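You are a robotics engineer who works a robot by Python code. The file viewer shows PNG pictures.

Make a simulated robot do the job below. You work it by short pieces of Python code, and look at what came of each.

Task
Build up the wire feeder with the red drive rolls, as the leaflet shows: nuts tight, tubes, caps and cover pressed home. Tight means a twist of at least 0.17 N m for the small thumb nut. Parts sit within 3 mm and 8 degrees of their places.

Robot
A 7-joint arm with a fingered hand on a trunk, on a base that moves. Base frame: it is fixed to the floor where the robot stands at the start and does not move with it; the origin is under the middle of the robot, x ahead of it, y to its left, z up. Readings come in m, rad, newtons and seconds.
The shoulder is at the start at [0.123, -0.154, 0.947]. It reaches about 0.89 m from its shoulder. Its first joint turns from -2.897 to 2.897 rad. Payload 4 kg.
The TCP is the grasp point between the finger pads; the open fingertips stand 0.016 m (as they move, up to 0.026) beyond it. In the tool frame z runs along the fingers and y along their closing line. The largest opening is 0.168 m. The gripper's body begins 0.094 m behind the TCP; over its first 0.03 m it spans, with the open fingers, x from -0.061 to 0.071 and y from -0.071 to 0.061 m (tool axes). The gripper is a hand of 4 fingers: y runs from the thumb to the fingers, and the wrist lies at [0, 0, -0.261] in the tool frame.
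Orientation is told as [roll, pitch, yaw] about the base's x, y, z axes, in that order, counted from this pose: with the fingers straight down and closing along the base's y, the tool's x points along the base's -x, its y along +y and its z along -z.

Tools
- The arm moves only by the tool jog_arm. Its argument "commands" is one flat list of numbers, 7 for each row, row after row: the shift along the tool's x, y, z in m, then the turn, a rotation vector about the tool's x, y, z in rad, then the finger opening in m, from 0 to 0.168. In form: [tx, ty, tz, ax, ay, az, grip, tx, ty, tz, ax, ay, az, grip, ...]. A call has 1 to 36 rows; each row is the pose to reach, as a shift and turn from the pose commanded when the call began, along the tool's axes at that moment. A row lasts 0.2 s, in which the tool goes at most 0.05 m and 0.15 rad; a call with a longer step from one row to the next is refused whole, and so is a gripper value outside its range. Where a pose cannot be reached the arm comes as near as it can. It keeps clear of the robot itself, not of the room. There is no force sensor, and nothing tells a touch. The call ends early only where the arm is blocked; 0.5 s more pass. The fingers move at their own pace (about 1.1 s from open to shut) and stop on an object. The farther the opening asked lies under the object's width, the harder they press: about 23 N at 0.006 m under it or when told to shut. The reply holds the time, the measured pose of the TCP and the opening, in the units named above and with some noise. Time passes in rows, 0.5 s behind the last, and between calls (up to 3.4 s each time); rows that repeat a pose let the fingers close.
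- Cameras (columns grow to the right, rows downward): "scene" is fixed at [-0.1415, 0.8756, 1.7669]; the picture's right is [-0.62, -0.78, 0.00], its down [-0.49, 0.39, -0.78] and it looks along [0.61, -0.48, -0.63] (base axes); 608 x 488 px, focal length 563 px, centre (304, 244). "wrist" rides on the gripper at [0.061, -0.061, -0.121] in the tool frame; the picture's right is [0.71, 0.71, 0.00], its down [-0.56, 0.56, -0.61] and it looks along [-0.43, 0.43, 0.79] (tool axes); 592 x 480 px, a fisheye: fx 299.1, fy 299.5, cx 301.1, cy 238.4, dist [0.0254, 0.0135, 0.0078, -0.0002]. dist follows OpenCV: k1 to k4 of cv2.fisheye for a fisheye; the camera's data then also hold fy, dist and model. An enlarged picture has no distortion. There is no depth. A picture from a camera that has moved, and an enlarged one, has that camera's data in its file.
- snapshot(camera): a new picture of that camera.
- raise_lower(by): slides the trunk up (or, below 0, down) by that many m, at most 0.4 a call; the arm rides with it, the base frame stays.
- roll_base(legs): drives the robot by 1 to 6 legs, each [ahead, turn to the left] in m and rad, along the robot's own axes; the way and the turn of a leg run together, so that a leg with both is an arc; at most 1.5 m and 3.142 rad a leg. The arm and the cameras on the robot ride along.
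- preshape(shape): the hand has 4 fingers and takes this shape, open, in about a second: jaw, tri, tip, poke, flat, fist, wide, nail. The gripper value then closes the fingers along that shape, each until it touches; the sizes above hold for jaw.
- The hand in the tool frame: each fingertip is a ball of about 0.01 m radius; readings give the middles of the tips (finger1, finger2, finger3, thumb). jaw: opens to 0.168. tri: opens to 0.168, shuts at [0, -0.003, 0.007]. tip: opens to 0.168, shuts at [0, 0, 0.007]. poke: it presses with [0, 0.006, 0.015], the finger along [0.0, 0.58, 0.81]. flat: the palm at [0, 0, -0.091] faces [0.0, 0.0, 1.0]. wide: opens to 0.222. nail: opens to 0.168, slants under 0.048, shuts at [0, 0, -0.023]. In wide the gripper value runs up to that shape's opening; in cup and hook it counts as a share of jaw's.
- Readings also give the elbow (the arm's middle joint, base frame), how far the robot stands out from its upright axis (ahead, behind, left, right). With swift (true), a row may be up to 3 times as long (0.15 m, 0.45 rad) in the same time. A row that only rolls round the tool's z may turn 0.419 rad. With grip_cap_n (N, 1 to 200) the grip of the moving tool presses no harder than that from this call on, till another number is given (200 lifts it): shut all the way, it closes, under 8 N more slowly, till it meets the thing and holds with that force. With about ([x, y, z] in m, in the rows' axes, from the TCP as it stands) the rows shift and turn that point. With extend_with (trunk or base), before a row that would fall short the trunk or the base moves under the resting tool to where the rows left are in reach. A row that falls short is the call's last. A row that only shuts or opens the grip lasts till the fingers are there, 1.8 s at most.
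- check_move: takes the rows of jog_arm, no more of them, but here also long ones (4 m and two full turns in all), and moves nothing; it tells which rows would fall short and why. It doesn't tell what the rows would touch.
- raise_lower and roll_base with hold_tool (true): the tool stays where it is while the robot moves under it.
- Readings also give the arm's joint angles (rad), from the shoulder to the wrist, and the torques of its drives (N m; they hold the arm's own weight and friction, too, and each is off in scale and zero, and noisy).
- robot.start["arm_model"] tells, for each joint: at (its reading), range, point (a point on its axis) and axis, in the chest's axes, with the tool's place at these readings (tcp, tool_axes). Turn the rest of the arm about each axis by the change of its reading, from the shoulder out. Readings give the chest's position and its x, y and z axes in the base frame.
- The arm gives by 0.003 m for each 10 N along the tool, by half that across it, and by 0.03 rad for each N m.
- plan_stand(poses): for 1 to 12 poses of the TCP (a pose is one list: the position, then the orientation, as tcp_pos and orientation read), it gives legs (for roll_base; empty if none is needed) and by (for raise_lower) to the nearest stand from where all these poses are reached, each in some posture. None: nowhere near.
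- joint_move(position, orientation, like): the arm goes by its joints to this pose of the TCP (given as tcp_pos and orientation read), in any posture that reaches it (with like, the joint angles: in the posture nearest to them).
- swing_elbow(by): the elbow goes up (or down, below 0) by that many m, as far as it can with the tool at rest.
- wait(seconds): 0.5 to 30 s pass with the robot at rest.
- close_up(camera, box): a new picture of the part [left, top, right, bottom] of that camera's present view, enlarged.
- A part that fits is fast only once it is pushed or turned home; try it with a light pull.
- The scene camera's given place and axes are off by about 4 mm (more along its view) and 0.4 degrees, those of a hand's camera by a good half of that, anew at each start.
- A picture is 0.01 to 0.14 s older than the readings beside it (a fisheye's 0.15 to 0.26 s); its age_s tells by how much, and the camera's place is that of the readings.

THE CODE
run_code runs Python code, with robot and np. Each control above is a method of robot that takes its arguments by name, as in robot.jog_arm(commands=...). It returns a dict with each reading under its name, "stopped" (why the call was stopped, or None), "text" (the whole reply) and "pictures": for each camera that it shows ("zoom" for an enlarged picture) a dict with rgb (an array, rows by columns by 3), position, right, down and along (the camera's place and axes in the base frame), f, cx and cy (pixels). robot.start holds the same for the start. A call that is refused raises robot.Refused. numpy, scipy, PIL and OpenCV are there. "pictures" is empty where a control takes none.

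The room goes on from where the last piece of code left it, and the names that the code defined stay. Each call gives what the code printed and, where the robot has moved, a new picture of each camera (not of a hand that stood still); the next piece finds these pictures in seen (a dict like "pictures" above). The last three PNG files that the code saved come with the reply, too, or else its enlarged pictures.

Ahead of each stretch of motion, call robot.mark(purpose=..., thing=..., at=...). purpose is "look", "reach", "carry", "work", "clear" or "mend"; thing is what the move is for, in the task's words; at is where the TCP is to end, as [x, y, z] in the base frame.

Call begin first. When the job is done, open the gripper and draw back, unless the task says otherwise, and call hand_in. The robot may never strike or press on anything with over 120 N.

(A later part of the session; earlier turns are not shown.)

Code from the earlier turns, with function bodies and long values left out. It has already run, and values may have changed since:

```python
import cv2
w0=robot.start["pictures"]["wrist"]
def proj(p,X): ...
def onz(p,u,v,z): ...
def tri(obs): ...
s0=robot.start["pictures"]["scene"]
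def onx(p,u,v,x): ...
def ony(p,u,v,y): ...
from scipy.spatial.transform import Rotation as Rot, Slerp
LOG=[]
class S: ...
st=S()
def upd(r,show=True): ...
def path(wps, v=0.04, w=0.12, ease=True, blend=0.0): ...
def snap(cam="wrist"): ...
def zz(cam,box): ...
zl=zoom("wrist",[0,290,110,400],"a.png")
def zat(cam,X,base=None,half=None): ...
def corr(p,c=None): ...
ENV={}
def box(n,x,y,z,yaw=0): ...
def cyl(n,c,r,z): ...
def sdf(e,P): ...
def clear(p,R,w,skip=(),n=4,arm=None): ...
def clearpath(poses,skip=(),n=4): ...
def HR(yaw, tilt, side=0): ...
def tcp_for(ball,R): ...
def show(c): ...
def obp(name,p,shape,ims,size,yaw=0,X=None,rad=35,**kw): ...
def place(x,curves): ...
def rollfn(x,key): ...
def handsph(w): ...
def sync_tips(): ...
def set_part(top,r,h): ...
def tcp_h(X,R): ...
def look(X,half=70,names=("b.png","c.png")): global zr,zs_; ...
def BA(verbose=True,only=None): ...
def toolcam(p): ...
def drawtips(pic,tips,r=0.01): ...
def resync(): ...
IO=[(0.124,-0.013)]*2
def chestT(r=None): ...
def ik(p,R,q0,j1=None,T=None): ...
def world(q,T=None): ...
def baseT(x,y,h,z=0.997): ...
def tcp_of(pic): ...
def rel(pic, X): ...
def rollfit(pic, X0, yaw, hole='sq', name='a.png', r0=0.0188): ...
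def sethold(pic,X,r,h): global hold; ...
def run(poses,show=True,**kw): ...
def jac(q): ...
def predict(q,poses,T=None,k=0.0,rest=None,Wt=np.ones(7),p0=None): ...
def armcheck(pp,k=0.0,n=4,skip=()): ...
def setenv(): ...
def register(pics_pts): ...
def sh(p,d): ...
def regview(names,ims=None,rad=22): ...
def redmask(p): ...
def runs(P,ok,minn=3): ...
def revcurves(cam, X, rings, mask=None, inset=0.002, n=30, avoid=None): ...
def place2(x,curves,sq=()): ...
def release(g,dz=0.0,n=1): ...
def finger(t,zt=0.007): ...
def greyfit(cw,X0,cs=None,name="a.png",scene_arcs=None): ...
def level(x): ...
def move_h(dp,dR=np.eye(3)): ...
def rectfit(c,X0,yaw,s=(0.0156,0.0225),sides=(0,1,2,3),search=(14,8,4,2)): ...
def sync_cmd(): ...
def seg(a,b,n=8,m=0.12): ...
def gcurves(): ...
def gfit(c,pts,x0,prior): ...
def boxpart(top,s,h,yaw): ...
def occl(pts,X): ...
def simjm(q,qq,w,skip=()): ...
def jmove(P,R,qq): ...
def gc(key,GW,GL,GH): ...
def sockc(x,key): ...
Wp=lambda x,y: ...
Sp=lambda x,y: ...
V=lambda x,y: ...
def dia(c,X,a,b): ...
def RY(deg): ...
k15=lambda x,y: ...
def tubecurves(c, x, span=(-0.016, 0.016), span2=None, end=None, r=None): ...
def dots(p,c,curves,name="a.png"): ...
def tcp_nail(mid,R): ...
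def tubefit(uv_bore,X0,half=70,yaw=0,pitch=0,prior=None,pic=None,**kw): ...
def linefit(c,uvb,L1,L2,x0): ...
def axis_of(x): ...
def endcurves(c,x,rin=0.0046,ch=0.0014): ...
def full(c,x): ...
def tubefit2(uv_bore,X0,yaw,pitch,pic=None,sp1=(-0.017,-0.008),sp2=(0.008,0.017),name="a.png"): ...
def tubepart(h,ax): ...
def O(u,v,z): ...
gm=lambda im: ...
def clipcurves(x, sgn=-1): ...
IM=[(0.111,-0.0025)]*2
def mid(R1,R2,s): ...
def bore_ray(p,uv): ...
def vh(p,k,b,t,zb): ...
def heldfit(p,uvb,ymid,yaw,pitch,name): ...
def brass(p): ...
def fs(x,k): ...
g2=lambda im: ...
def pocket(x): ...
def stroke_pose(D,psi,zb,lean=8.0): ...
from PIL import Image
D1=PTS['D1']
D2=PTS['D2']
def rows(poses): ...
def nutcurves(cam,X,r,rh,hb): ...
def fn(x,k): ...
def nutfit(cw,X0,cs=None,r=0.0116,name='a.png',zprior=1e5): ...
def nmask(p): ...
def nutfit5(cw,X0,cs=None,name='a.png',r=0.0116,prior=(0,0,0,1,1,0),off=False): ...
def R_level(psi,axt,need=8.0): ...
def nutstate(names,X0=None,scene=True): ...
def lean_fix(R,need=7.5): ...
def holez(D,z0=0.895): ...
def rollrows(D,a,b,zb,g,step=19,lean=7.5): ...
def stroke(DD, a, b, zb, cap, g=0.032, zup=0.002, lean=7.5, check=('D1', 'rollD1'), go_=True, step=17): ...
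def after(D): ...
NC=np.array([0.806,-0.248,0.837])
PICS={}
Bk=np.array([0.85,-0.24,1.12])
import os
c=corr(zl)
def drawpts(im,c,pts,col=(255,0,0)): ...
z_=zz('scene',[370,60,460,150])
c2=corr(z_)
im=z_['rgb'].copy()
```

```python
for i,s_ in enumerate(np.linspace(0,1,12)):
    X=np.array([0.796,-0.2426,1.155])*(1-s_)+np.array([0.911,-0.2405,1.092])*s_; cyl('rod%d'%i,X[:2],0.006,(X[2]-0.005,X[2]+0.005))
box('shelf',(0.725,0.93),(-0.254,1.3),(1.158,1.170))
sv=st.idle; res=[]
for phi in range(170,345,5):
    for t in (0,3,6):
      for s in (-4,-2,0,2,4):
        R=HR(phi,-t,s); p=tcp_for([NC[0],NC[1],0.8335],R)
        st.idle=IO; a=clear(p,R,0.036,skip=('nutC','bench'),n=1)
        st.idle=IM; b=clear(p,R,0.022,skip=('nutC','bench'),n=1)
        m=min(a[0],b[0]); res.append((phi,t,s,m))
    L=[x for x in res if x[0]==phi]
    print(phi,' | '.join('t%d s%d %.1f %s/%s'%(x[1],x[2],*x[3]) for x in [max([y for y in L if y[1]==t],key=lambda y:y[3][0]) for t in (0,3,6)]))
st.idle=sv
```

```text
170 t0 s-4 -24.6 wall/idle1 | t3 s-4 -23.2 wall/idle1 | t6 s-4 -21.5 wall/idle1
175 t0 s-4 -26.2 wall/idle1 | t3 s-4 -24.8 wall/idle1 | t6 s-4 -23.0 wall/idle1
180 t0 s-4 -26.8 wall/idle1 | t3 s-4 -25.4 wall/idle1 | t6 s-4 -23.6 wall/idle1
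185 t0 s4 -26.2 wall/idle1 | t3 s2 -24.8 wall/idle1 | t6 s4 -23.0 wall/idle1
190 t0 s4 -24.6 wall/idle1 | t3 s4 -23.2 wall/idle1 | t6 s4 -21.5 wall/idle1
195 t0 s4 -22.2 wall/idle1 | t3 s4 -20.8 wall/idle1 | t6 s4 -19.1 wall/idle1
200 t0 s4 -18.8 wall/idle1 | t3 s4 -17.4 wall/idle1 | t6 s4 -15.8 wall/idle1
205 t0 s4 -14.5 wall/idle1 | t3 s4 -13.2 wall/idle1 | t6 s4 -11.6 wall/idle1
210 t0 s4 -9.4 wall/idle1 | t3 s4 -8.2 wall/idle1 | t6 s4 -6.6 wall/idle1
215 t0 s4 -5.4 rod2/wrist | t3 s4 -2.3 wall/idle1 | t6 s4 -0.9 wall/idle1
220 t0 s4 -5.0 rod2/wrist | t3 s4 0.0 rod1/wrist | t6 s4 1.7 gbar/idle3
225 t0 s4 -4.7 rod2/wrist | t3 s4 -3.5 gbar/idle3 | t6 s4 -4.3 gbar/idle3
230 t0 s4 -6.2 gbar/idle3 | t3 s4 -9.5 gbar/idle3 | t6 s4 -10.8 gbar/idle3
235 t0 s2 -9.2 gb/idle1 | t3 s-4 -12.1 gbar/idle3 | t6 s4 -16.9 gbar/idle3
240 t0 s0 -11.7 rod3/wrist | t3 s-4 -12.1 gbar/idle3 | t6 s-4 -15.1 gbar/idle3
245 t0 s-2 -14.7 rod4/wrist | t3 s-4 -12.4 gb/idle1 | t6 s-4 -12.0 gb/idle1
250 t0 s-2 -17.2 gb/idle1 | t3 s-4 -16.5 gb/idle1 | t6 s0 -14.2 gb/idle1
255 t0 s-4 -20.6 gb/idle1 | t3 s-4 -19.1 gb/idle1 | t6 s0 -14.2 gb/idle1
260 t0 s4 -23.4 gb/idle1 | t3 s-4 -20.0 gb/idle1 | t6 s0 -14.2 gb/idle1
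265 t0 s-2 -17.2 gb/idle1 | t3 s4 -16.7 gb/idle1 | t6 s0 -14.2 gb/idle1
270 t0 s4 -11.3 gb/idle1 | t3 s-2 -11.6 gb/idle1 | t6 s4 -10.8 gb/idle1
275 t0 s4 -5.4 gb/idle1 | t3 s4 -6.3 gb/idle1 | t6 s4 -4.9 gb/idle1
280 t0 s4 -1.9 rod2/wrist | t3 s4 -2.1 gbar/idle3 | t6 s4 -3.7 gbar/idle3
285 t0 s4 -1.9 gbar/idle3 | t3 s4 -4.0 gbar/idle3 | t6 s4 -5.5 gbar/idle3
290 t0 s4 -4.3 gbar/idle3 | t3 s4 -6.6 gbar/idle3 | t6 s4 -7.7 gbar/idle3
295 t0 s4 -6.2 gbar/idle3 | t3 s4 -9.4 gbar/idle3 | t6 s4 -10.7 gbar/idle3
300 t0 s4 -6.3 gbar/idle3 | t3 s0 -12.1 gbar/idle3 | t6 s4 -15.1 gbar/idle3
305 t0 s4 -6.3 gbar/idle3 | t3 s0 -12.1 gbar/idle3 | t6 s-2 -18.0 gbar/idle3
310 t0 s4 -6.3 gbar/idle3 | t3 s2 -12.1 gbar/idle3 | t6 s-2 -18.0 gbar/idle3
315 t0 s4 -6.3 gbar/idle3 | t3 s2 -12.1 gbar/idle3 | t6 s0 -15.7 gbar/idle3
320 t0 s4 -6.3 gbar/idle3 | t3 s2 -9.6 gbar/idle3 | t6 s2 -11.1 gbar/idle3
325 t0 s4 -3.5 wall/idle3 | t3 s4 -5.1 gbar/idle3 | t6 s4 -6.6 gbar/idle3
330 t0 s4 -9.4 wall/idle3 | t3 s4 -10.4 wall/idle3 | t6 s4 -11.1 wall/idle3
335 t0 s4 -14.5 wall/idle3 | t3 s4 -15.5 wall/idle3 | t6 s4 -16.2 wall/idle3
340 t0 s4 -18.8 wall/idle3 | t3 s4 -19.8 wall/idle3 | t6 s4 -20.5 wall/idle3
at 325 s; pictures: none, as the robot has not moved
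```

```python
sv=st.idle
def JI(w): return [(w/2+0.0102,0.007)]*2
st.idle=JI(0.036)
for phi in (200,215,230,245,260,275):
    R=HR(phi,-6.5); p=tcp_for([NC[0],NC[1],0.8338],R); print(phi,show(clear(p,R,0.036,skip=('nutC','bench'),n=4)))
phi=240; R=HR(phi,-6.5); p=tcp_for([NC[0],NC[1],0.8338],R)
for yb in (-0.13,-0.22,-0.32,-0.42):
  for zt in (0.997,0.92,0.86):
    T=baseT(0.186,yb,89.4,zt); o=[]
    for j1 in (1.3,1.7,2.1):
        q,e=ik(p,R,np.array([j1,0.3,0.5,1.2,0,1.3,0.3]),j1=j1,T=T)
        o.append("j1 %.1f %s q4 %.2f"%(j1,show([x for x in clear(p,R,0.036,skip=('nutC','bench'),n=30,arm=world(q,T)[2]) if x[2] in('j5','fore','elbow','upper','sh','j2')][:1] ) ,q[3]) if e<1e-3 else 'j1 %.1f --'%j1)
    print(yb,zt,' | '.join(o))
st.idle=sv
```

```text
200 rod1/wrist 4.8 rod2/wrist 6.1 rod0/wrist 6.2 rod3/wrist 9.9
215 rod1/wrist 5.4 rod2/wrist 6.1 rod0/wrist 7.2 rod3/wrist 9.3
230 rod2/wrist 5.7 rod1/wrist 5.9 rod3/wrist 8.0 rod0/wrist 8.5
245 gb/idle1 0.6 rod2/wrist 4.9 rod3/wrist 6.1 rod1/wrist 6.2
260 gb/idle1 2.6 rod3/wrist 3.7 rod2/wrist 3.8 gbar/idle3 6.0
275 rod3/wrist 0.7 rod4/wrist 1.8 rod2/wrist 2.4 rod5/wrist 5.4
-0.13 0.997 j1 1.3 shelf/j5 -7.9 q4 0.92 | j1 1.7 shelf/j5 -18.3 q4 1.24 | j1 2.1 shelf/j5 -14.3 q4 1.23
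-0.13 0.92 j1 1.3 -- | j1 1.7 -- | j1 2.1 --
-0.13 0.86 j1 1.3 -- | j1 1.7 -- | j1 2.1 --
-0.22 0.997 j1 1.3 shelf/j5 -18.4 q4 1.28 | j1 1.7 shelf/j5 -18.5 q4 1.43 | j1 2.1 shelf/j5 -10.4 q4 1.34
-0.22 0.92 j1 1.3  q4 0.97 | j1 1.7 shelf/j5 2.3 q4 1.24 | j1 2.1 shelf/j5 11.7 q4 1.13
-0.22 0.86 j1 1.3 -- | j1 1.7 -- | j1 2.1 --
-0.32 0.997 j1 1.3 shelf/j5 -15.8 q4 1.44 | j1 1.7 shelf/j5 -10.5 q4 1.49 | j1 2.1 shelf/j5 -0.3 q4 1.31
-0.32 0.92 j1 1.3 shelf/j5 4.0 q4 1.26 | j1 1.7 shelf/j5 6.8 q4 1.32 | j1 2.1 leaf2/j5 107.5 q4 1.11
-0.32 0.86 j1 1.3 -- | j1 1.7 -- | j1 2.1 --
-0.42 0.997 j1 1.3 shelf/j5 -6.2 q4 1.45 | j1 1.7 shelf/j5 1.4 q4 1.41 | j1 2.1 shelf/j5 13.5 q4 1.11
-0.42 0.92 j1 1.3 shelf/j5 11.0 q4 1.28 | j1 1.7 leaf1/j5 67.6 q4 1.23 | j1 2.1 --
-0.42 0.86 j1 1.3 -- | j1 1.7 -- | j1 2.1 bplate/upper 80.6 q4 0.40
at 325 s; pictures: none, as the robot has not moved
```

```python
phi=225; R=HR(phi,-6.5); p=tcp_for([NC[0],NC[1],0.8338],R)
def armonly(q,T,skip=()):
    a=world(q,T)[2]
    E=np.array([a[4]]+[a[3]+(a[4]-a[3])*s for s in (0,0.25,0.5,0.75)]+[a[2]+(a[3]-a[2])*s for s in (0,0.5)]+[a[1]])
    r=np.array([0.052,0.07,0.05,0.05,0.05,0.07,0.055,0.06]);N=["j5","elbow","fore","fore","fore","sh","upper","j2"]; out=[]
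    for k,e in ENV.items():
        if k in skip: continue
        d=sdf(e,E)-r; i=np.argmin(d); out.append((round(d[i]*1e3,1),k,N[i]))
    return sorted(out)[:1]
for yb in (-0.13,-0.25,-0.35):
  for zt in (0.997,0.92,0.86):
    T=baseT(0.186,yb,89.4,zt)
    for j1 in (1.6,2.0):
        q,e=ik(p,R,np.array([j1,0.3,0.5,1.2,0,1.3,0.3]),j1=j1,T=T)
        print(yb,zt,np.round(q,2),round(e,4),show(armonly(q,T)),np.round(world(q,T)[2][[2,3,4,5]],3).tolist())
```

```text
-0.13 0.997 [ 1.6   0.42  0.7   1.26 -0.26  1.13  0.56] 0.0 shelf/j5 -20.0 [[0.352, -0.077, 0.997], [0.528, -0.164, 1.175], [0.716, -0.257, 1.127], [0.785, -0.269, 1.1]]
-0.13 0.997 [ 2.   -0.12  0.67  1.32 -0.22  1.1   0.67] 0.0 shelf/j5 -20.0 [[0.337, -0.141, 0.997], [0.518, -0.2, 1.181], [0.716, -0.264, 1.129], [0.785, -0.269, 1.1]]
-0.13 0.92 [ 1.6   0.47  0.7   0.99 -0.62  1.38  0.89] 0.0 shelf/j5 5.8 [[0.352, -0.077, 0.92], [0.524, -0.173, 1.098], [0.711, -0.278, 1.107], [0.785, -0.269, 1.1]]
-0.13 0.92 [ 2.   -0.09  0.63  1.11 -0.45  1.33  0.88] 0.0 shelf/j5 2.3 [[0.337, -0.141, 0.92], [0.509, -0.204, 1.111], [0.711, -0.277, 1.111], [0.785, -0.269, 1.1]]
-0.13 0.86 [ 1.61  0.43  0.61  0.94 -0.61  1.47  0.92] 0.0918 shelf/j5 15.5 [[0.352, -0.078, 0.86], [0.511, -0.161, 1.055], [0.698, -0.258, 1.097], [0.772, -0.248, 1.098]]
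-0.13 0.86 [ 2.   -0.08  0.6   0.95 -0.65  1.46  1.08] 0.0727 shelf/j5 17.4 [[0.337, -0.14, 0.86], [0.503, -0.202, 1.057], [0.7, -0.276, 1.097], [0.772, -0.255, 1.098]]
-0.25 0.997 [ 1.6   0.16  0.56  1.5  -0.18  1.02  0.74] 0.0 shelf/j5 -22.6 [[0.352, -0.197, 0.997], [0.518, -0.23, 1.201], [0.718, -0.27, 1.134], [0.785, -0.269, 1.1]]
-0.25 0.997 [ 2.   -0.39  0.59  1.44 -0.16  1.03  0.88] 0.0 shelf/j5 -16.2 [[0.337, -0.261, 0.997], [0.513, -0.269, 1.195], [0.718, -0.278, 1.133], [0.785, -0.269, 1.1]]
-0.25 0.92 [ 1.6   0.18  0.49  1.33 -0.3   1.25  0.86] 0.0 shelf/j5 -4.0 [[0.352, -0.197, 0.92], [0.503, -0.23, 1.135], [0.712, -0.276, 1.118], [0.785, -0.269, 1.1]]
-0.25 0.92 [ 2.   -0.37  0.53  1.27 -0.28  1.26  0.99] 0.0 shelf/j5 1.7 [[0.337, -0.261, 0.92], [0.499, -0.271, 1.129], [0.713, -0.285, 1.116], [0.785, -0.269, 1.1]]
-0.25 0.86 [ 1.6   0.24  0.54  1.04 -0.8   1.44  1.3 ] 0.0228 shelf/j5 24.4 [[0.352, -0.197, 0.86], [0.511, -0.243, 1.067], [0.715, -0.303, 1.1], [0.78, -0.266, 1.099]]
-0.25 0.86 [ 2.   -0.31  0.57  1.   -0.72  1.45  1.38] 0.0267 shelf/j5 28.2 [[0.337, -0.26, 0.86], [0.507, -0.281, 1.062], [0.717, -0.308, 1.099], [0.779, -0.266, 1.099]]
-0.35 0.997 [ 1.6  -0.08  0.53  1.53 -0.14  0.99  0.94] 0.0 shelf/j5 -15.2 [[0.352, -0.297, 0.997], [0.517, -0.29, 1.204], [0.72, -0.282, 1.135], [0.785, -0.269, 1.1]]
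-0.35 0.997 [ 2.   -0.62  0.63  1.38 -0.13  1.04  1.08] 0.0 shelf/j5 -6.3 [[0.337, -0.361, 0.997], [0.517, -0.328, 1.189], [0.72, -0.291, 1.131], [0.785, -0.269, 1.1]]
-0.35 0.92 [ 1.6  -0.06  0.46  1.37 -0.23  1.22  1.03] 0.0 shelf/j5 0.9 [[0.352, -0.297, 0.92], [0.501, -0.293, 1.139], [0.715, -0.288, 1.119], [0.785, -0.269, 1.1]]
-0.35 0.92 [ 2.   -0.6   0.56  1.21 -0.22  1.27  1.17] 0.0 shelf/j5 9.9 [[0.337, -0.361, 0.92], [0.505, -0.333, 1.122], [0.717, -0.297, 1.115], [0.785, -0.269, 1.1]]
-0.35 0.86 [ 1.6   0.01  0.51  1.08 -0.69  1.44  1.42] 0.0 shelf/j5 30.6 [[0.352, -0.297, 0.86], [0.512, -0.304, 1.071], [0.724, -0.314, 1.101], [0.785, -0.269, 1.1]]
-0.35 0.86 [ 2.   -0.55  0.6   0.95 -0.61  1.47  1.51] 0.0236 shelf/j5 34.8 [[0.337, -0.36, 0.86], [0.513, -0.34, 1.056], [0.723, -0.316, 1.098], [0.779, -0.267, 1.099]]
at 325 s; pictures: none, as the robot has not moved
```

```python
def leanR(psi,az,lam):
    return Rot.from_rotvec(np.radians(lam)*np.array([-np.sin(np.radians(az)),np.cos(np.radians(az)),0])).as_matrix()@HR(psi,0)
R=leanR(312,228,7); p=tcp_for([NC[0],NC[1],0.8338],R); print(-R[:,2])
sv=st.idle; st.idle=JI(0.036); print(show(clear(p,R,0.036,skip=('nutC',),n=6))); st.idle=sv
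for yb in (-0.42,-0.48,-0.54,-0.6):
  for zt in (0.997,0.96):
    T=baseT(0.183,yb,89.4,zt); o=[]
    for j1 in (1.0,1.3,1.6,1.9):
        q,e=ik(p,R,np.array([j1,0.0,0.5,1.2,0,1.1,-0.5]),j1=j1,T=T)
        o.append("%.1f: %s q4 %.2f q6 %.2f"%(j1,show(armonly(q,T)),q[3],q[5]) if e<1e-3 else '--')
    print(yb,zt,' | '.join(o))
tg={'D2':stroke_pose(D2,300,0.891,7.5),'P1':(tcp_for([0.749,0.0966,0.89],HR(180,-17)),HR(180,-17)),'cap2':(tcp_for([0.591,-0.626,0.832],HR(180,-17)),HR(180,-17)),'cap1':(tcp_for([0.604,0.504,0.832],HR(180,-17)),HR(180,-17)),'cover':(tcp_for([0.608,-0.338,0.836],HR(205,-14)),HR(205,-14))}
for yb in (-0.5,-0.42,-0.3,-0.2,-0.13,-0.05):
    T=baseT(0.185,yb,89.4,0.997); o=[]
    for k,(P_,R_) in tg.items():
        best=None
        for j1 in (0.3,0.6,0.9,1.3,1.7,2.1):
            q,e=ik(P_,R_,np.array([j1,0.0,0.5,1.2,0,1.1,0.5]),j1=j1,T=T)
            if e<1e-3 and (best is None or q[3]>best[3]): best=q
        o.append(k+(' j1 %.1f q4 %.2f q5 %.2f q6 %.2f q7 %.1f'%tuple(best[[0,3,4,5,6]]) if best is not None else ' --'))
    print(yb,' | '.join(o))
```

```text
[-0.0815 -0.0906  0.9925]
bench/thumb 0.2 rod1/wrist 7.4 rod2/wrist 7.6 rod0/wrist 9.5 rod3/wrist 10.2 gb/f2 13.9
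-0.42 0.997 1.0: shelf/j5 -10.1 q4 1.36 q6 1.05 | 1.3: shelf/j5 -9.0 q4 1.48 q6 1.00 | 1.6: shelf/j5 -4.1 q4 1.46 q6 1.00 | 1.9: shelf/j5 3.1 q4 1.32 q6 1.05
-0.42 0.96 1.0: shelf/j5 -2.4 q4 1.29 q6 1.16 | 1.3: shelf/j5 -2.2 q4 1.41 q6 1.11 | 1.6: shelf/j5 2.3 q4 1.40 q6 1.11 | 1.9: shelf/j5 9.6 q4 1.25 q6 1.16
-0.48 0.997 1.0: shelf/j5 -4.5 q4 1.33 q6 1.05 | 1.3: shelf/j5 -2.2 q4 1.41 q6 1.02 | 1.6: shelf/j5 3.5 q4 1.35 q6 1.03 | 1.9: shelf/j5 11.6 q4 1.15 q6 1.11
-0.48 0.96 1.0: shelf/j5 2.7 q4 1.26 q6 1.16 | 1.3: shelf/j5 4.3 q4 1.35 q6 1.12 | 1.6: shelf/j5 9.7 q4 1.29 q6 1.14 | 1.9: shelf/j5 18.3 q4 1.07 q6 1.22
-0.54 0.997 1.0: shelf/j5 2.4 q4 1.25 q6 1.08 | 1.3: shelf/j5 5.5 q4 1.29 q6 1.06 | 1.6: shelf/j5 12.0 q4 1.18 q6 1.10 | 1.9: shelf/j5 22.2 q4 0.89 q6 1.22
-0.54 0.96 1.0: shelf/j5 9.5 q4 1.18 q6 1.19 | 1.3: shelf/j5 12.0 q4 1.22 q6 1.16 | 1.6: shelf/j5 18.4 q4 1.11 q6 1.21 | 1.9: shelf/j5 30.8 q4 0.77 q6 1.35
-0.6 0.997 1.0: shelf/j5 10.7 q4 1.11 q6 1.14 | 1.3: shelf/j5 14.4 q4 1.10 q6 1.13 | 1.6: shelf/j5 22.5 q4 0.91 q6 1.21 | --
-0.6 0.96 1.0: shelf/j5 18.1 q4 1.02 q6 1.24 | 1.3: shelf/j5 21.3 q4 1.02 q6 1.24 | 1.6: shelf/j5 30.4 q4 0.80 q6 1.33 | --
-0.5 D2 -- | P1 -- | cap2 j1 2.1 q4 2.55 q5 -0.18 q6 0.54 q7 1.1 | cap1 -- | cover j1 1.3 q4 2.56 q5 -0.09 q6 0.61 q7 1.3
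-0.42 D2 j1 0.9 q4 1.31 q5 0.22 q6 1.17 q7 -0.0 | P1 j1 0.6 q4 0.73 q5 0.64 q6 1.22 q7 1.7 | cap2 j1 2.1 q4 2.37 q5 -0.27 q6 0.58 q7 0.9 | cap1 -- | cover j1 1.3 q4 2.54 q5 -0.21 q6 0.64 q7 1.0
-0.3 D2 j1 0.9 q4 1.68 q5 0.11 q6 1.04 q7 -0.2 | P1 j1 0.9 q4 1.49 q5 0.30 q6 0.93 q7 1.9 | cap2 j1 2.1 q4 1.96 q5 -0.35 q6 0.72 q7 0.7 | cap1 -- | cover j1 1.7 q4 2.49 q5 -0.26 q6 0.68 q7 0.8
-0.2 D2 j1 1.3 q4 1.88 q5 0.08 q6 0.99 q7 -0.2 | P1 j1 1.3 q4 1.75 q5 0.25 q6 0.85 q7 1.9 | cap2 j1 2.1 q4 1.47 q5 -0.46 q6 0.90 q7 0.7 | cap1 -- | cover j1 2.1 q4 2.34 q5 -0.28 q6 0.69 q7 0.7
-0.13 D2 j1 1.3 q4 1.96 q5 0.03 q6 0.97 q7 -0.4 | P1 j1 1.3 q4 1.90 q5 0.16 q6 0.80 q7 1.8 | cap2 j1 2.1 q4 0.86 q5 -0.74 q6 1.14 q7 1.0 | cap1 j1 0.6 q4 0.96 q5 0.60 q6 1.08 q7 2.2 | cover j1 2.1 q4 2.16 q5 -0.32 q6 0.76 q7 0.5
-0.05 D2 j1 1.7 q4 1.98 q5 0.02 q6 0.96 q7 -0.4 | P1 j1 1.3 q4 1.99 q5 0.06 q6 0.77 q7 1.7 | cap2 -- | cap1 j1 0.6 q4 1.53 q5 0.39 q6 0.85 q7 2.3 | cover j1 2.1 q4 1.89 q5 -0.38 q6 0.86 q7 0.4
at 325 s; pictures: none, as the robot has not moved
```

```python
fp=[]
for z_ in (0.0,0.25):
    for x_ in np.linspace(-0.085,0.45,8): fp+=[[x_,-0.85,z_]]
    for y_ in np.linspace(-0.85,-0.05,12): fp+=[[-0.085,y_,z_],[0.45,y_,z_]]
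fp=np.array(fp)
sn=snap('scene'); ims=[]
for p_ in (s0,sn):
    im=cv2.resize(p_['rgb'],None,fx=2,fy=2,interpolation=cv2.INTER_CUBIC); c_=corr(p_)
    for X,(u,v) in zip(fp,proj(c_,fp)): cv2.circle(im,(int(2*u),int(2*v)),3,(255,0,0) if X[2]==0 else (0,255,0),-1)
    ims.append(im[:,600:])
Image.fromarray(np.hstack(ims)).save('a.png')
print([ (round(l['clock']),l['robot x, y, heading']) for i,l in enumerate(LOG) if i==0 or np.linalg.norm(np.array(l['robot x, y, heading'])-LOG[i-1]['robot x, y, heading'])>0.02])
Image.fromarray(cv2.resize(w0['rgb'],None,fx=2,fy=2,interpolation=cv2.INTER_CUBIC)).save('b.png')
```

```text
[(1, [0.0025, -0.0048, 0.001]), (25, [0.1618, -0.0001, 0.006]), (32, [0.1879, 0.0126, 0.632]), (51, [0.182, -0.3588, 1.551]), (82, [0.1904, 0.2197, 1.563])]
at 325 s; pictures: a.png, b.png
```

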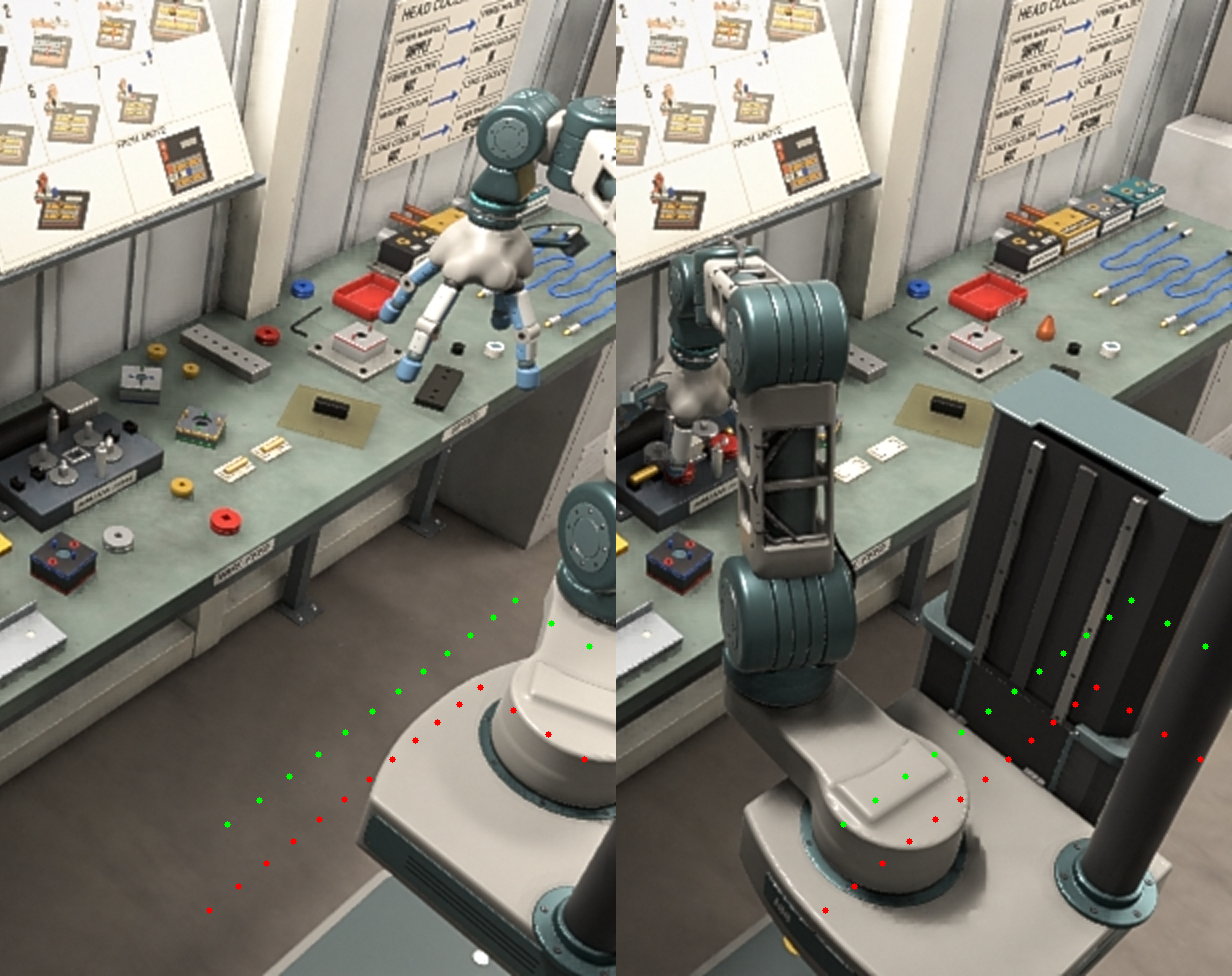

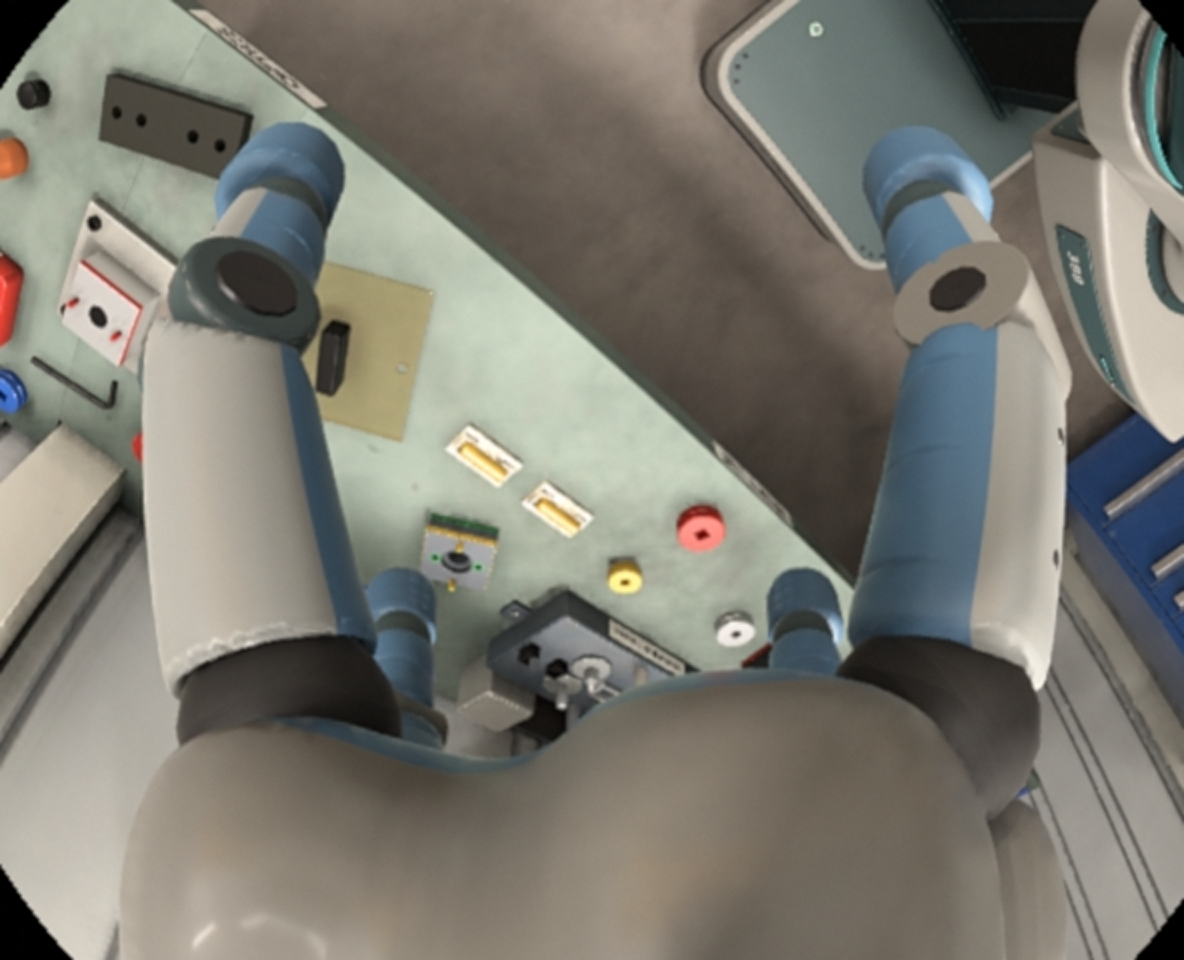

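```python
wn=snap(); outs=[]
def fpdraw(p_):
    im=cv2.resize(p_['rgb'],None,fx=1.5,fy=1.5,interpolation=cv2.INTER_CUBIC); c_=corr(p_)
    for X,(u,v) in zip(fp,proj(c_,fp)): cv2.circle(im,(int(1.5*u),int(1.5*v)),2,(255,0,0) if X[2]==0 else (0,255,0),-1)
    return im
Image.fromarray(fpdraw(wn)).save('a.png')
for k,p_ in PICS.items():
    if p_.get('model')=='fisheye':
        uv=proj(p_,[0.2,-0.78,0.1])[0]; print(k,np.round(p_['position'],2),np.round(uv))
```

```text
seen.wrist [0.69 0.19 1.01] [161. 290.]
w0 [ 0.36 -0.32  1.18] [233. -87.]
w3 [ 0.44 -0.06  0.99] [ 136. -174.]
wc [0.76 0.11 1.03] [336. 327.]
w_ [ 0.62 -0.03  0.99] [ 191. -279.]
w [0.75 0.09 1.02] [594.  56.]
p_ [0.6  0.78 0.99] [-25. 248.]
r_.wrist [0.6  0.78 0.99] [-25. 248.]
at 325 s; pictures: a.png
```

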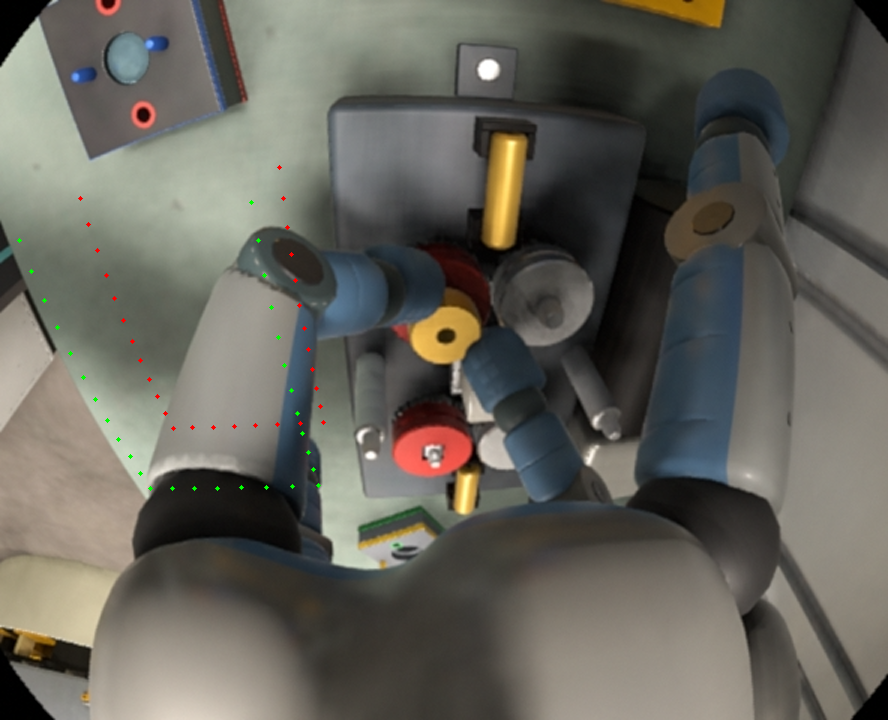

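```python
import glob,json
fl=sorted(glob.glob('pics/*wrist*.png')); print(len(fl),fl[:5])
if fl:
    im=Image.open(fl[0]); print(im.info)
```

```text
258 ['pics/000_wrist.png', 'pics/001_wrist.png', 'pics/040_wrist.png', 'pics/049_wrist.png', 'pics/050_wrist.png']
{}
at 325 s; pictures: none, as the robot has not moved
```

```python
print([ (f,list(Image.open(f).info.keys())) for f in fl[1:6]])
sel=[f for f in fl if 45<=int(os.path.basename(f).split('_')[0])<=260][::4][:20]
print(sel)
T_=[cv2.putText(cv2.resize(np.array(Image.open(f).convert('RGB')),(370,300)),os.path.basename(f)[:3],(5,20),0,0.7,(255,0,0),2) for f in sel]
while len(T_)%4: T_.append(np.zeros_like(T_[0]))
Image.fromarray(np.vstack([np.hstack(T_[i:i+4]) for i in range(0,len(T_),4)])).save('a.png')
```

```text
[('pics/001_wrist.png', []), ('pics/040_wrist.png', []), ('pics/049_wrist.png', []), ('pics/050_wrist.png', []), ('pics/051_wrist.png', [])]
['pics/049_wrist.png', 'pics/053_wrist.png', 'pics/057_wrist.png', 'pics/061_wrist.png', 'pics/074_wrist.png', 'pics/106_wrist.png', 'pics/124_wrist.png', 'pics/139_wrist.png', 'pics/151_wrist.png', 'pics/170_wrist.png', 'pics/185_wrist.png', 'pics/198_wrist.png', 'pics/210_wrist.png', 'pics/224_wrist.png', 'pics/240_wrist.png', 'pics/252_wrist.png']
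at 325 s; pictures: a.png
```

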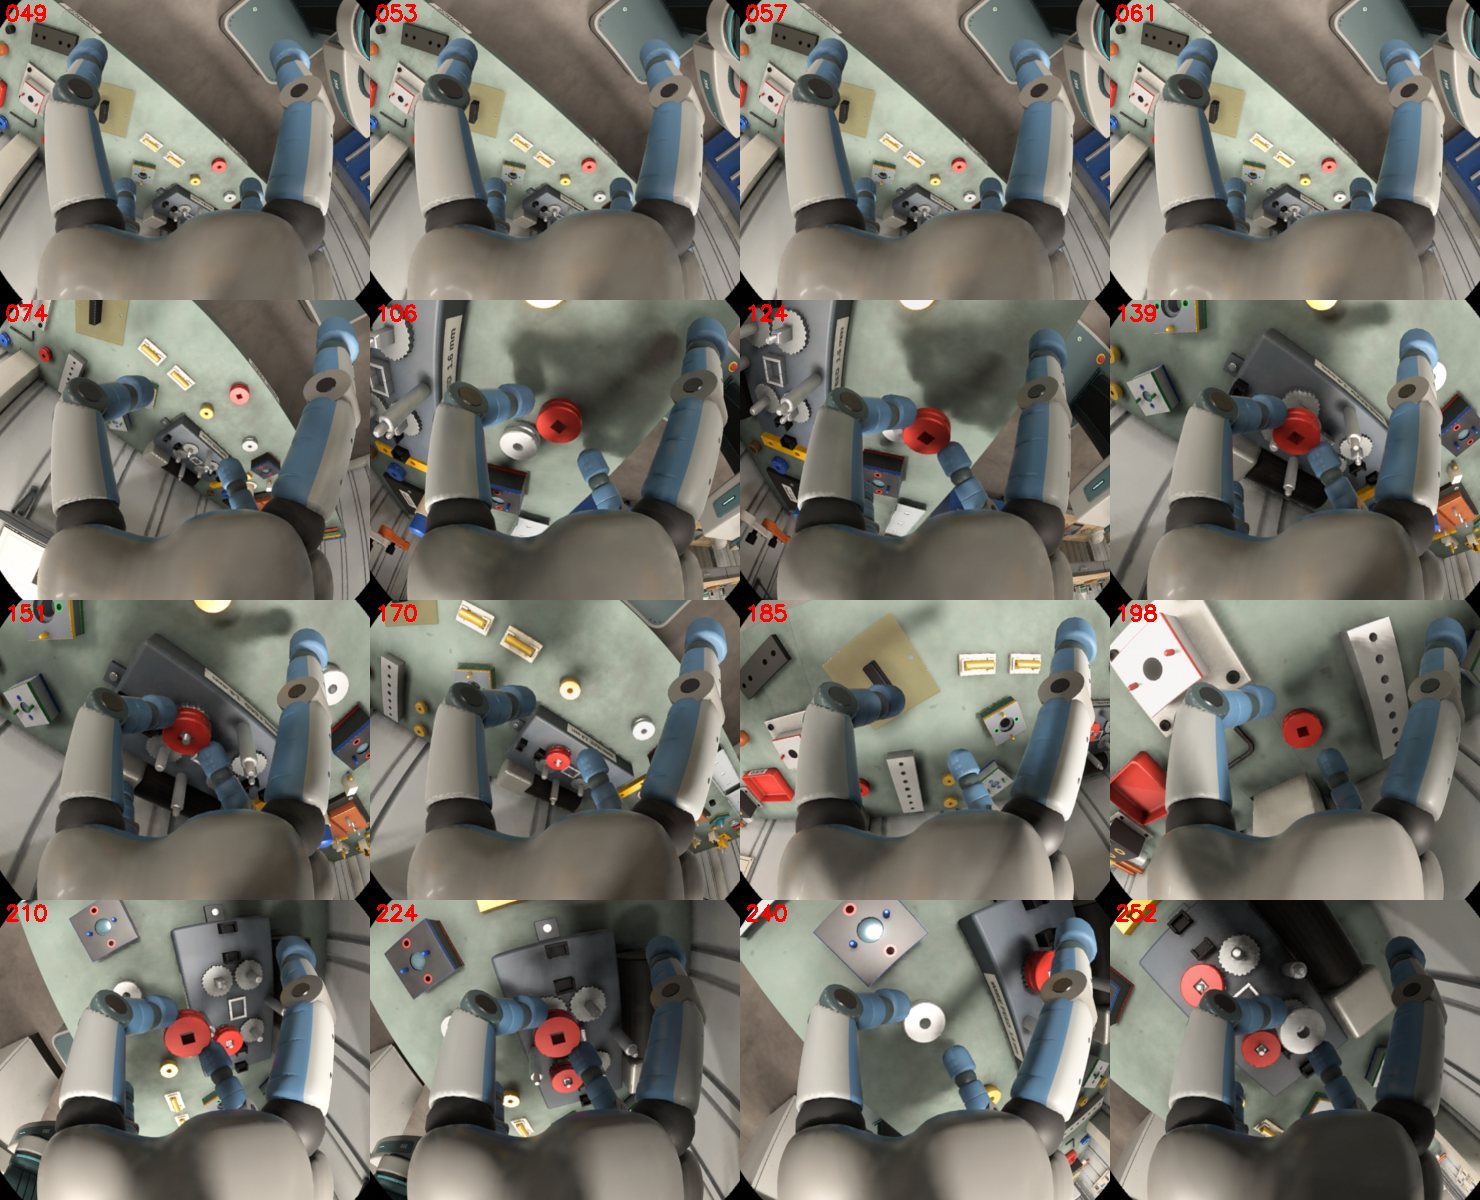

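```python
print(onz(corr(wn),60/1.5,555/1.5,0.0),onz(corr(wn),130/1.5,570/1.5,0.0))
st.held=0; st.idle=IO; st.part=None
Rr=leanR(232,200,8)
wp=[(st.p+[0.0015,0.001,0.012],st.R,0.034,0.012),(st.p+[-0.012,0.004,0.05],RY(-2)@st.R,0.036,0.025),(np.array([0.575,0.17,0.985]),Rr,0.04,0.04)]
g_=st.g; st.g=0.034; pp=[(st.p,st.R,0.034)]+path(wp,blend=0.8); st.g=g_
c=clearpath(pp,skip=('nut1','D1','rollD1'),n=5); print(len(pp),c); qs=armcheck(pp,skip=('nut1','D1','rollD1'))
if c[0][0]>0.5:
    robot.mark(purpose="clear",thing="small thumb nut",at=[float(x) for x in pp[-1][0]])
    r=run(pp); sync_tips(); Image.fromarray(fpdraw(snap())).save('a.png')
```

```text
[-1.3078 -1.8489  0.    ] [-0.8767 -1.9595  0.    ]
9 [(0.2, 'guide', 'f2', 0), (5.1, 'shelf', 'wrist', 1), (8.1, 'rollP1', 'f2', 0), (8.5, 'leaf0', 'wrist', 1), (11.1, 'guideb', 'f2', 0)]
end q [ 1.66  0.6  -0.4   2.14 -0.49  1.31  0.45] j5 at [0.4682 0.1724 1.2538] guide/f2 0.2 shelf/wrist 5.1 rollP1/f2 8.1 leaf0/wrist 8.5
at 325 s; pictures: none, as the robot has not moved
```

```python
wp=[(st.p+[0.0008,0.0005,0.014],st.R,0.031,0.012),(st.p+[-0.012,0.004,0.05],RY(-2)@st.R,0.036,0.025),(np.array([0.575,0.17,0.985]),Rr,0.04,0.04)]
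g_=st.g; st.g=0.029; pp=[(st.p+[0,0,0.0008],st.R,0.029)]+path(wp,blend=0.8); st.g=g_
c=clearpath(pp,skip=('nut1','D1','rollD1'),n=5); print(len(pp),c)
if c[0][0]>0.5:
    robot.mark(purpose="clear",thing="small thumb nut",at=[float(x) for x in pp[-1][0]])
    r=run(pp); sync_tips(); Image.fromarray(fpdraw(snap())).save('a.png'); holez(D1,0.892)
```

```text
9 [(1.2, 'guide', 'f2', 0), (5.5, 'shelf', 'wrist', 1), (8.0, 'rollP1', 'f2', 0), (8.8, 'leaf0', 'wrist', 1), (11.2, 'guideb', 'f2', 0)]
stopped None | tcp [0.5738 0.1717 0.9847] rpy [0.075, 0.118, -2.231] w 0.0402 | err mm [-1.2  1.7 -0.3] rot [-0.001 -0.    -0.001]
  q [1.676, 0.564, -0.417, 2.147, -0.483, 1.309, 0.459] tau [0.93, -0.33, -2.02, -7.79, -0.16, -0.09, 0.03] elbow [0.2991, 0.3078, 1.2523] chest [0.1912, 0.2208, 0.9974]
  tips [[0.1239, 0.0002, -0.0116], [0.0007, 0.0289, 0.0073], [-0.1239, -0.0004, -0.0118], [0.0003, -0.0287, 0.0065]]
nut top z 0.89187 side px 0.12 e 0.25
at 328 s; pictures: scene, wrist, a.png
```

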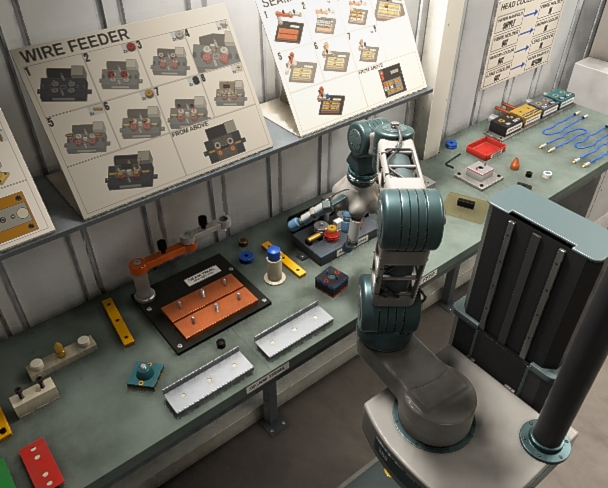

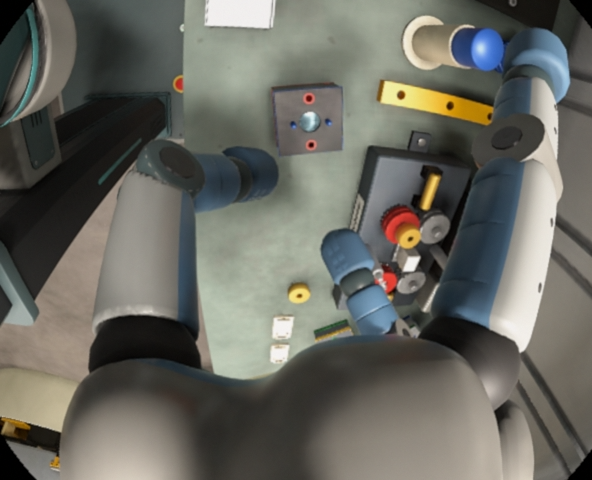

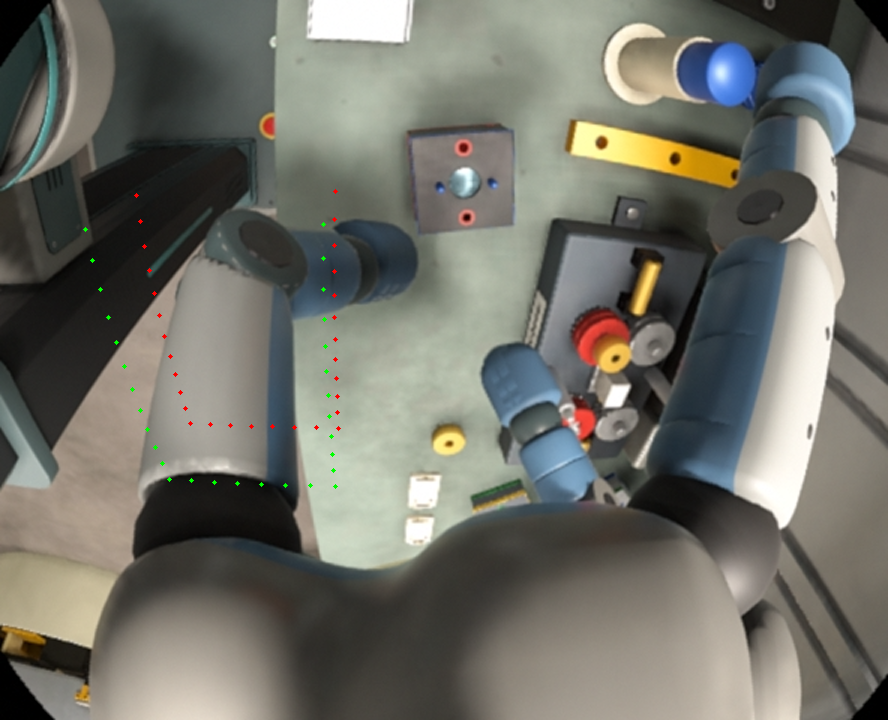

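```python
robot.mark(purpose="reach",thing="small thumb nut",at=[0.805,-0.249,0.841])
r=robot.preshape(shape="jaw"); upd(r); st.g=0.168; sync_tips()
Image.fromarray(fpdraw(snap())).save('a.png')
```

```text
stopped None | tcp [0.5739 0.1717 0.9847] rpy [0.075, 0.12, -2.231] w 0.1662 | err mm [-1.1  1.7 -0.3] rot [ 0.001 -0.002 -0.001]
  q [1.676, 0.562, -0.415, 2.147, -0.485, 1.309, 0.461] tau [0.54, -0.32, -2.41, -7.36, -0.09, -0.16, -0.04] elbow [0.298, 0.305, 1.2533] chest [0.1912, 0.2208, 0.9974]
  tips [[0.0948, 0.0004, 0.0072], [0.0003, 0.0925, 0.0068], [-0.0936, -0.0001, 0.0056], [-0.0001, -0.0922, 0.0075]]
at 329 s; pictures: scene, wrist, a.png
```

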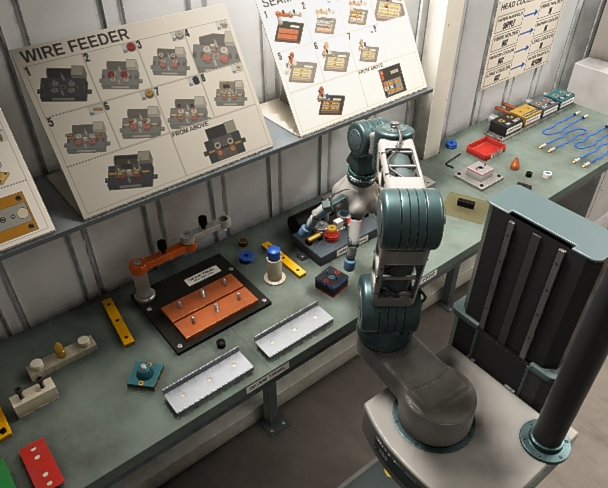

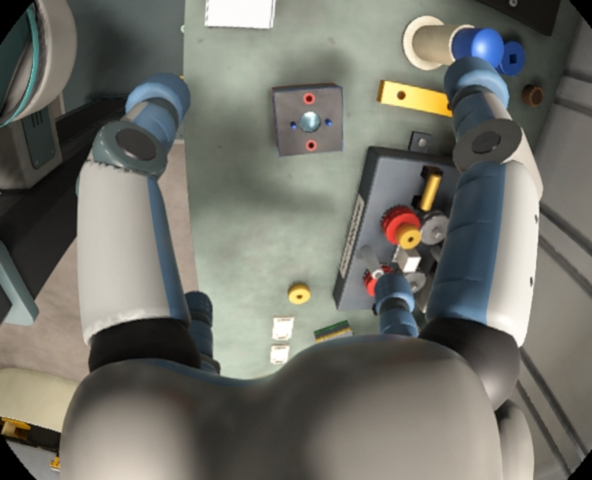

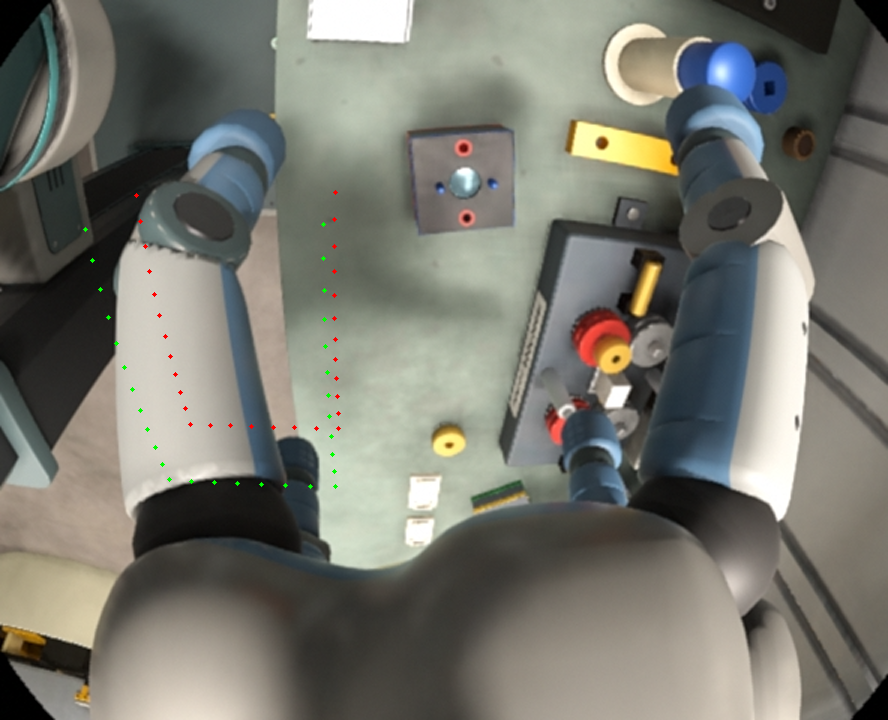

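```python
h0=st.last['robot x, y, heading']; print(h0)
q=np.array(st.last['joint angles']); worst=[]
for s_ in np.linspace(0,0.84,22):
    dlt=-s_*np.array([np.cos(h0[2]),np.sin(h0[2]),0]); worst+=clear(st.p+dlt,st.R,0.168,arm=world(q)[2]+dlt,n=1)
print(sorted(worst)[:3])
robot.mark(purpose="reach",thing="small thumb nut",at=[0.805,-0.249,0.841])
r=robot.roll_base(legs=[[-0.82,0.0]]); print(r['text'][:300]); upd(r); resync(); sync_cmd(); print(r['robot x, y, heading'])
```

```text
[0.1904, 0.2194, 1.561]
[(np.float64(72.2), 'pinF', 'f2'), (np.float64(74.3), 'pinF', 'f2'), (np.float64(82.7), 'pinF', 'idle1')]
clock: 333.0
tcp_pos: [0.5586, -0.6589, 0.9849]
orientation: [0.072, 0.121, -2.244]
width: 0.166
shape: jaw
fingertips: [[0.0928, 0.0002, 0.0073], [0.0, 0.0936, 0.0073], [-0.0932, 0.0, 0.0061], [0.0001, -0.093, 0.006]]
joint angles: [1.677, 0.564, -0.415, 2.145, -0.487, 1.309, 0.461]
joint torques: 
stopped None | tcp [ 0.5586 -0.6589  0.9849] rpy [0.072, 0.121, -2.244] w 0.166 | err mm [ -16.4 -828.9   -0.1] rot [ 0.004  0.    -0.014]
  q [1.677, 0.564, -0.415, 2.145, -0.487, 1.309, 0.461] tau [0.06, -0.44, -2.65, -7.3, -0.04, -0.16, -0.04] elbow [0.2855, -0.5175, 1.2525] chest [0.1761, -0.602, 0.9968]
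  tips [[0.0928, 0.0002, 0.0073], [0.0, 0.0936, 0.0073], [-0.0932, 0.0, 0.0061], [0.0001, -0.093, 0.006]]
sync mm [-0.7  0.5 -1.1] [-0.0038 -0.0026  0.0002] res 0.0009 meas-cmd [ 0.7 -0.5  1.1]
[0.1787, -0.6009, 1.549]
at 333 s; pictures: scene, wrist
```

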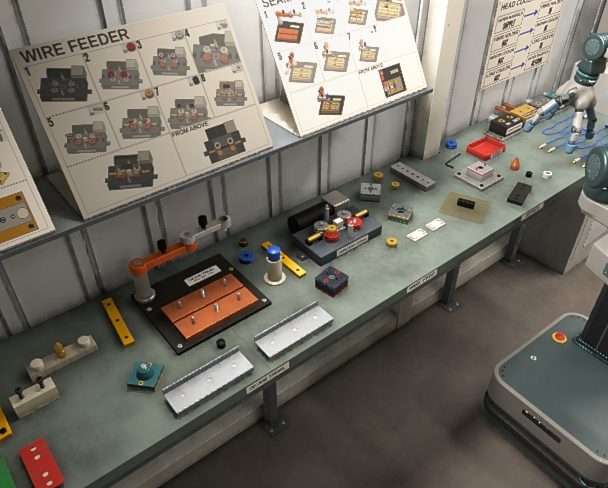

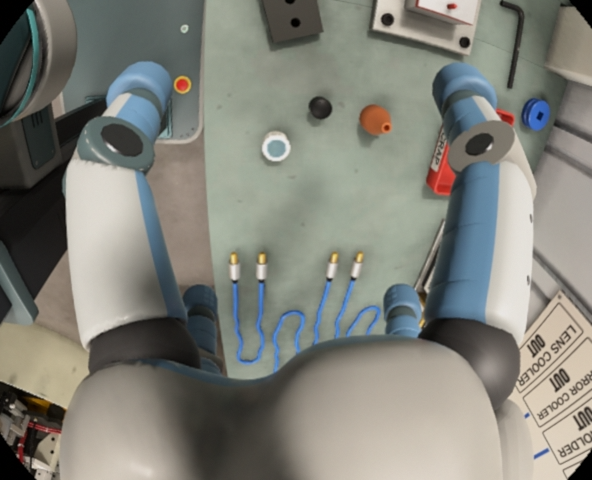

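```python
sc=corr(s0)
zN=zat('scene',[0.80,-0.25,0.83],sc); zF=zat('scene',[0.7285,0.0566,0.875],sc); zC2=zat('scene',[0.591,-0.626,0.83],sc); zC1=zat('scene',[0.604,0.504,0.83],sc); zCov=zat('scene',[0.608,-0.338,0.83],sc)
wC2=zat('wrist',[0.591,-0.626,0.83],corr(snap()),50)
im=zN['rgb'].copy()
Image.fromarray(cv2.resize(np.hstack([im,zF['rgb']]),None,fx=1.3,fy=1.3,interpolation=cv2.INTER_CUBIC)).save('a.png')
Image.fromarray(np.hstack([zC2['rgb'],zC1['rgb'],cv2.resize(wC2['rgb'],(488,488))])).save('b.png')
c=corr(zN); uv=obp("h",c,"ring",[],0.0033,X=NC,add=False,rad=20); print(onz(c,*uv,0.837))
```

```text
h [ 0.8076 -0.2464  0.837 ] size 0.003 yaw 0.0 e 0.03
[ 0.8076 -0.2464  0.837 ]
at 333 s; pictures: a.png, b.png
```

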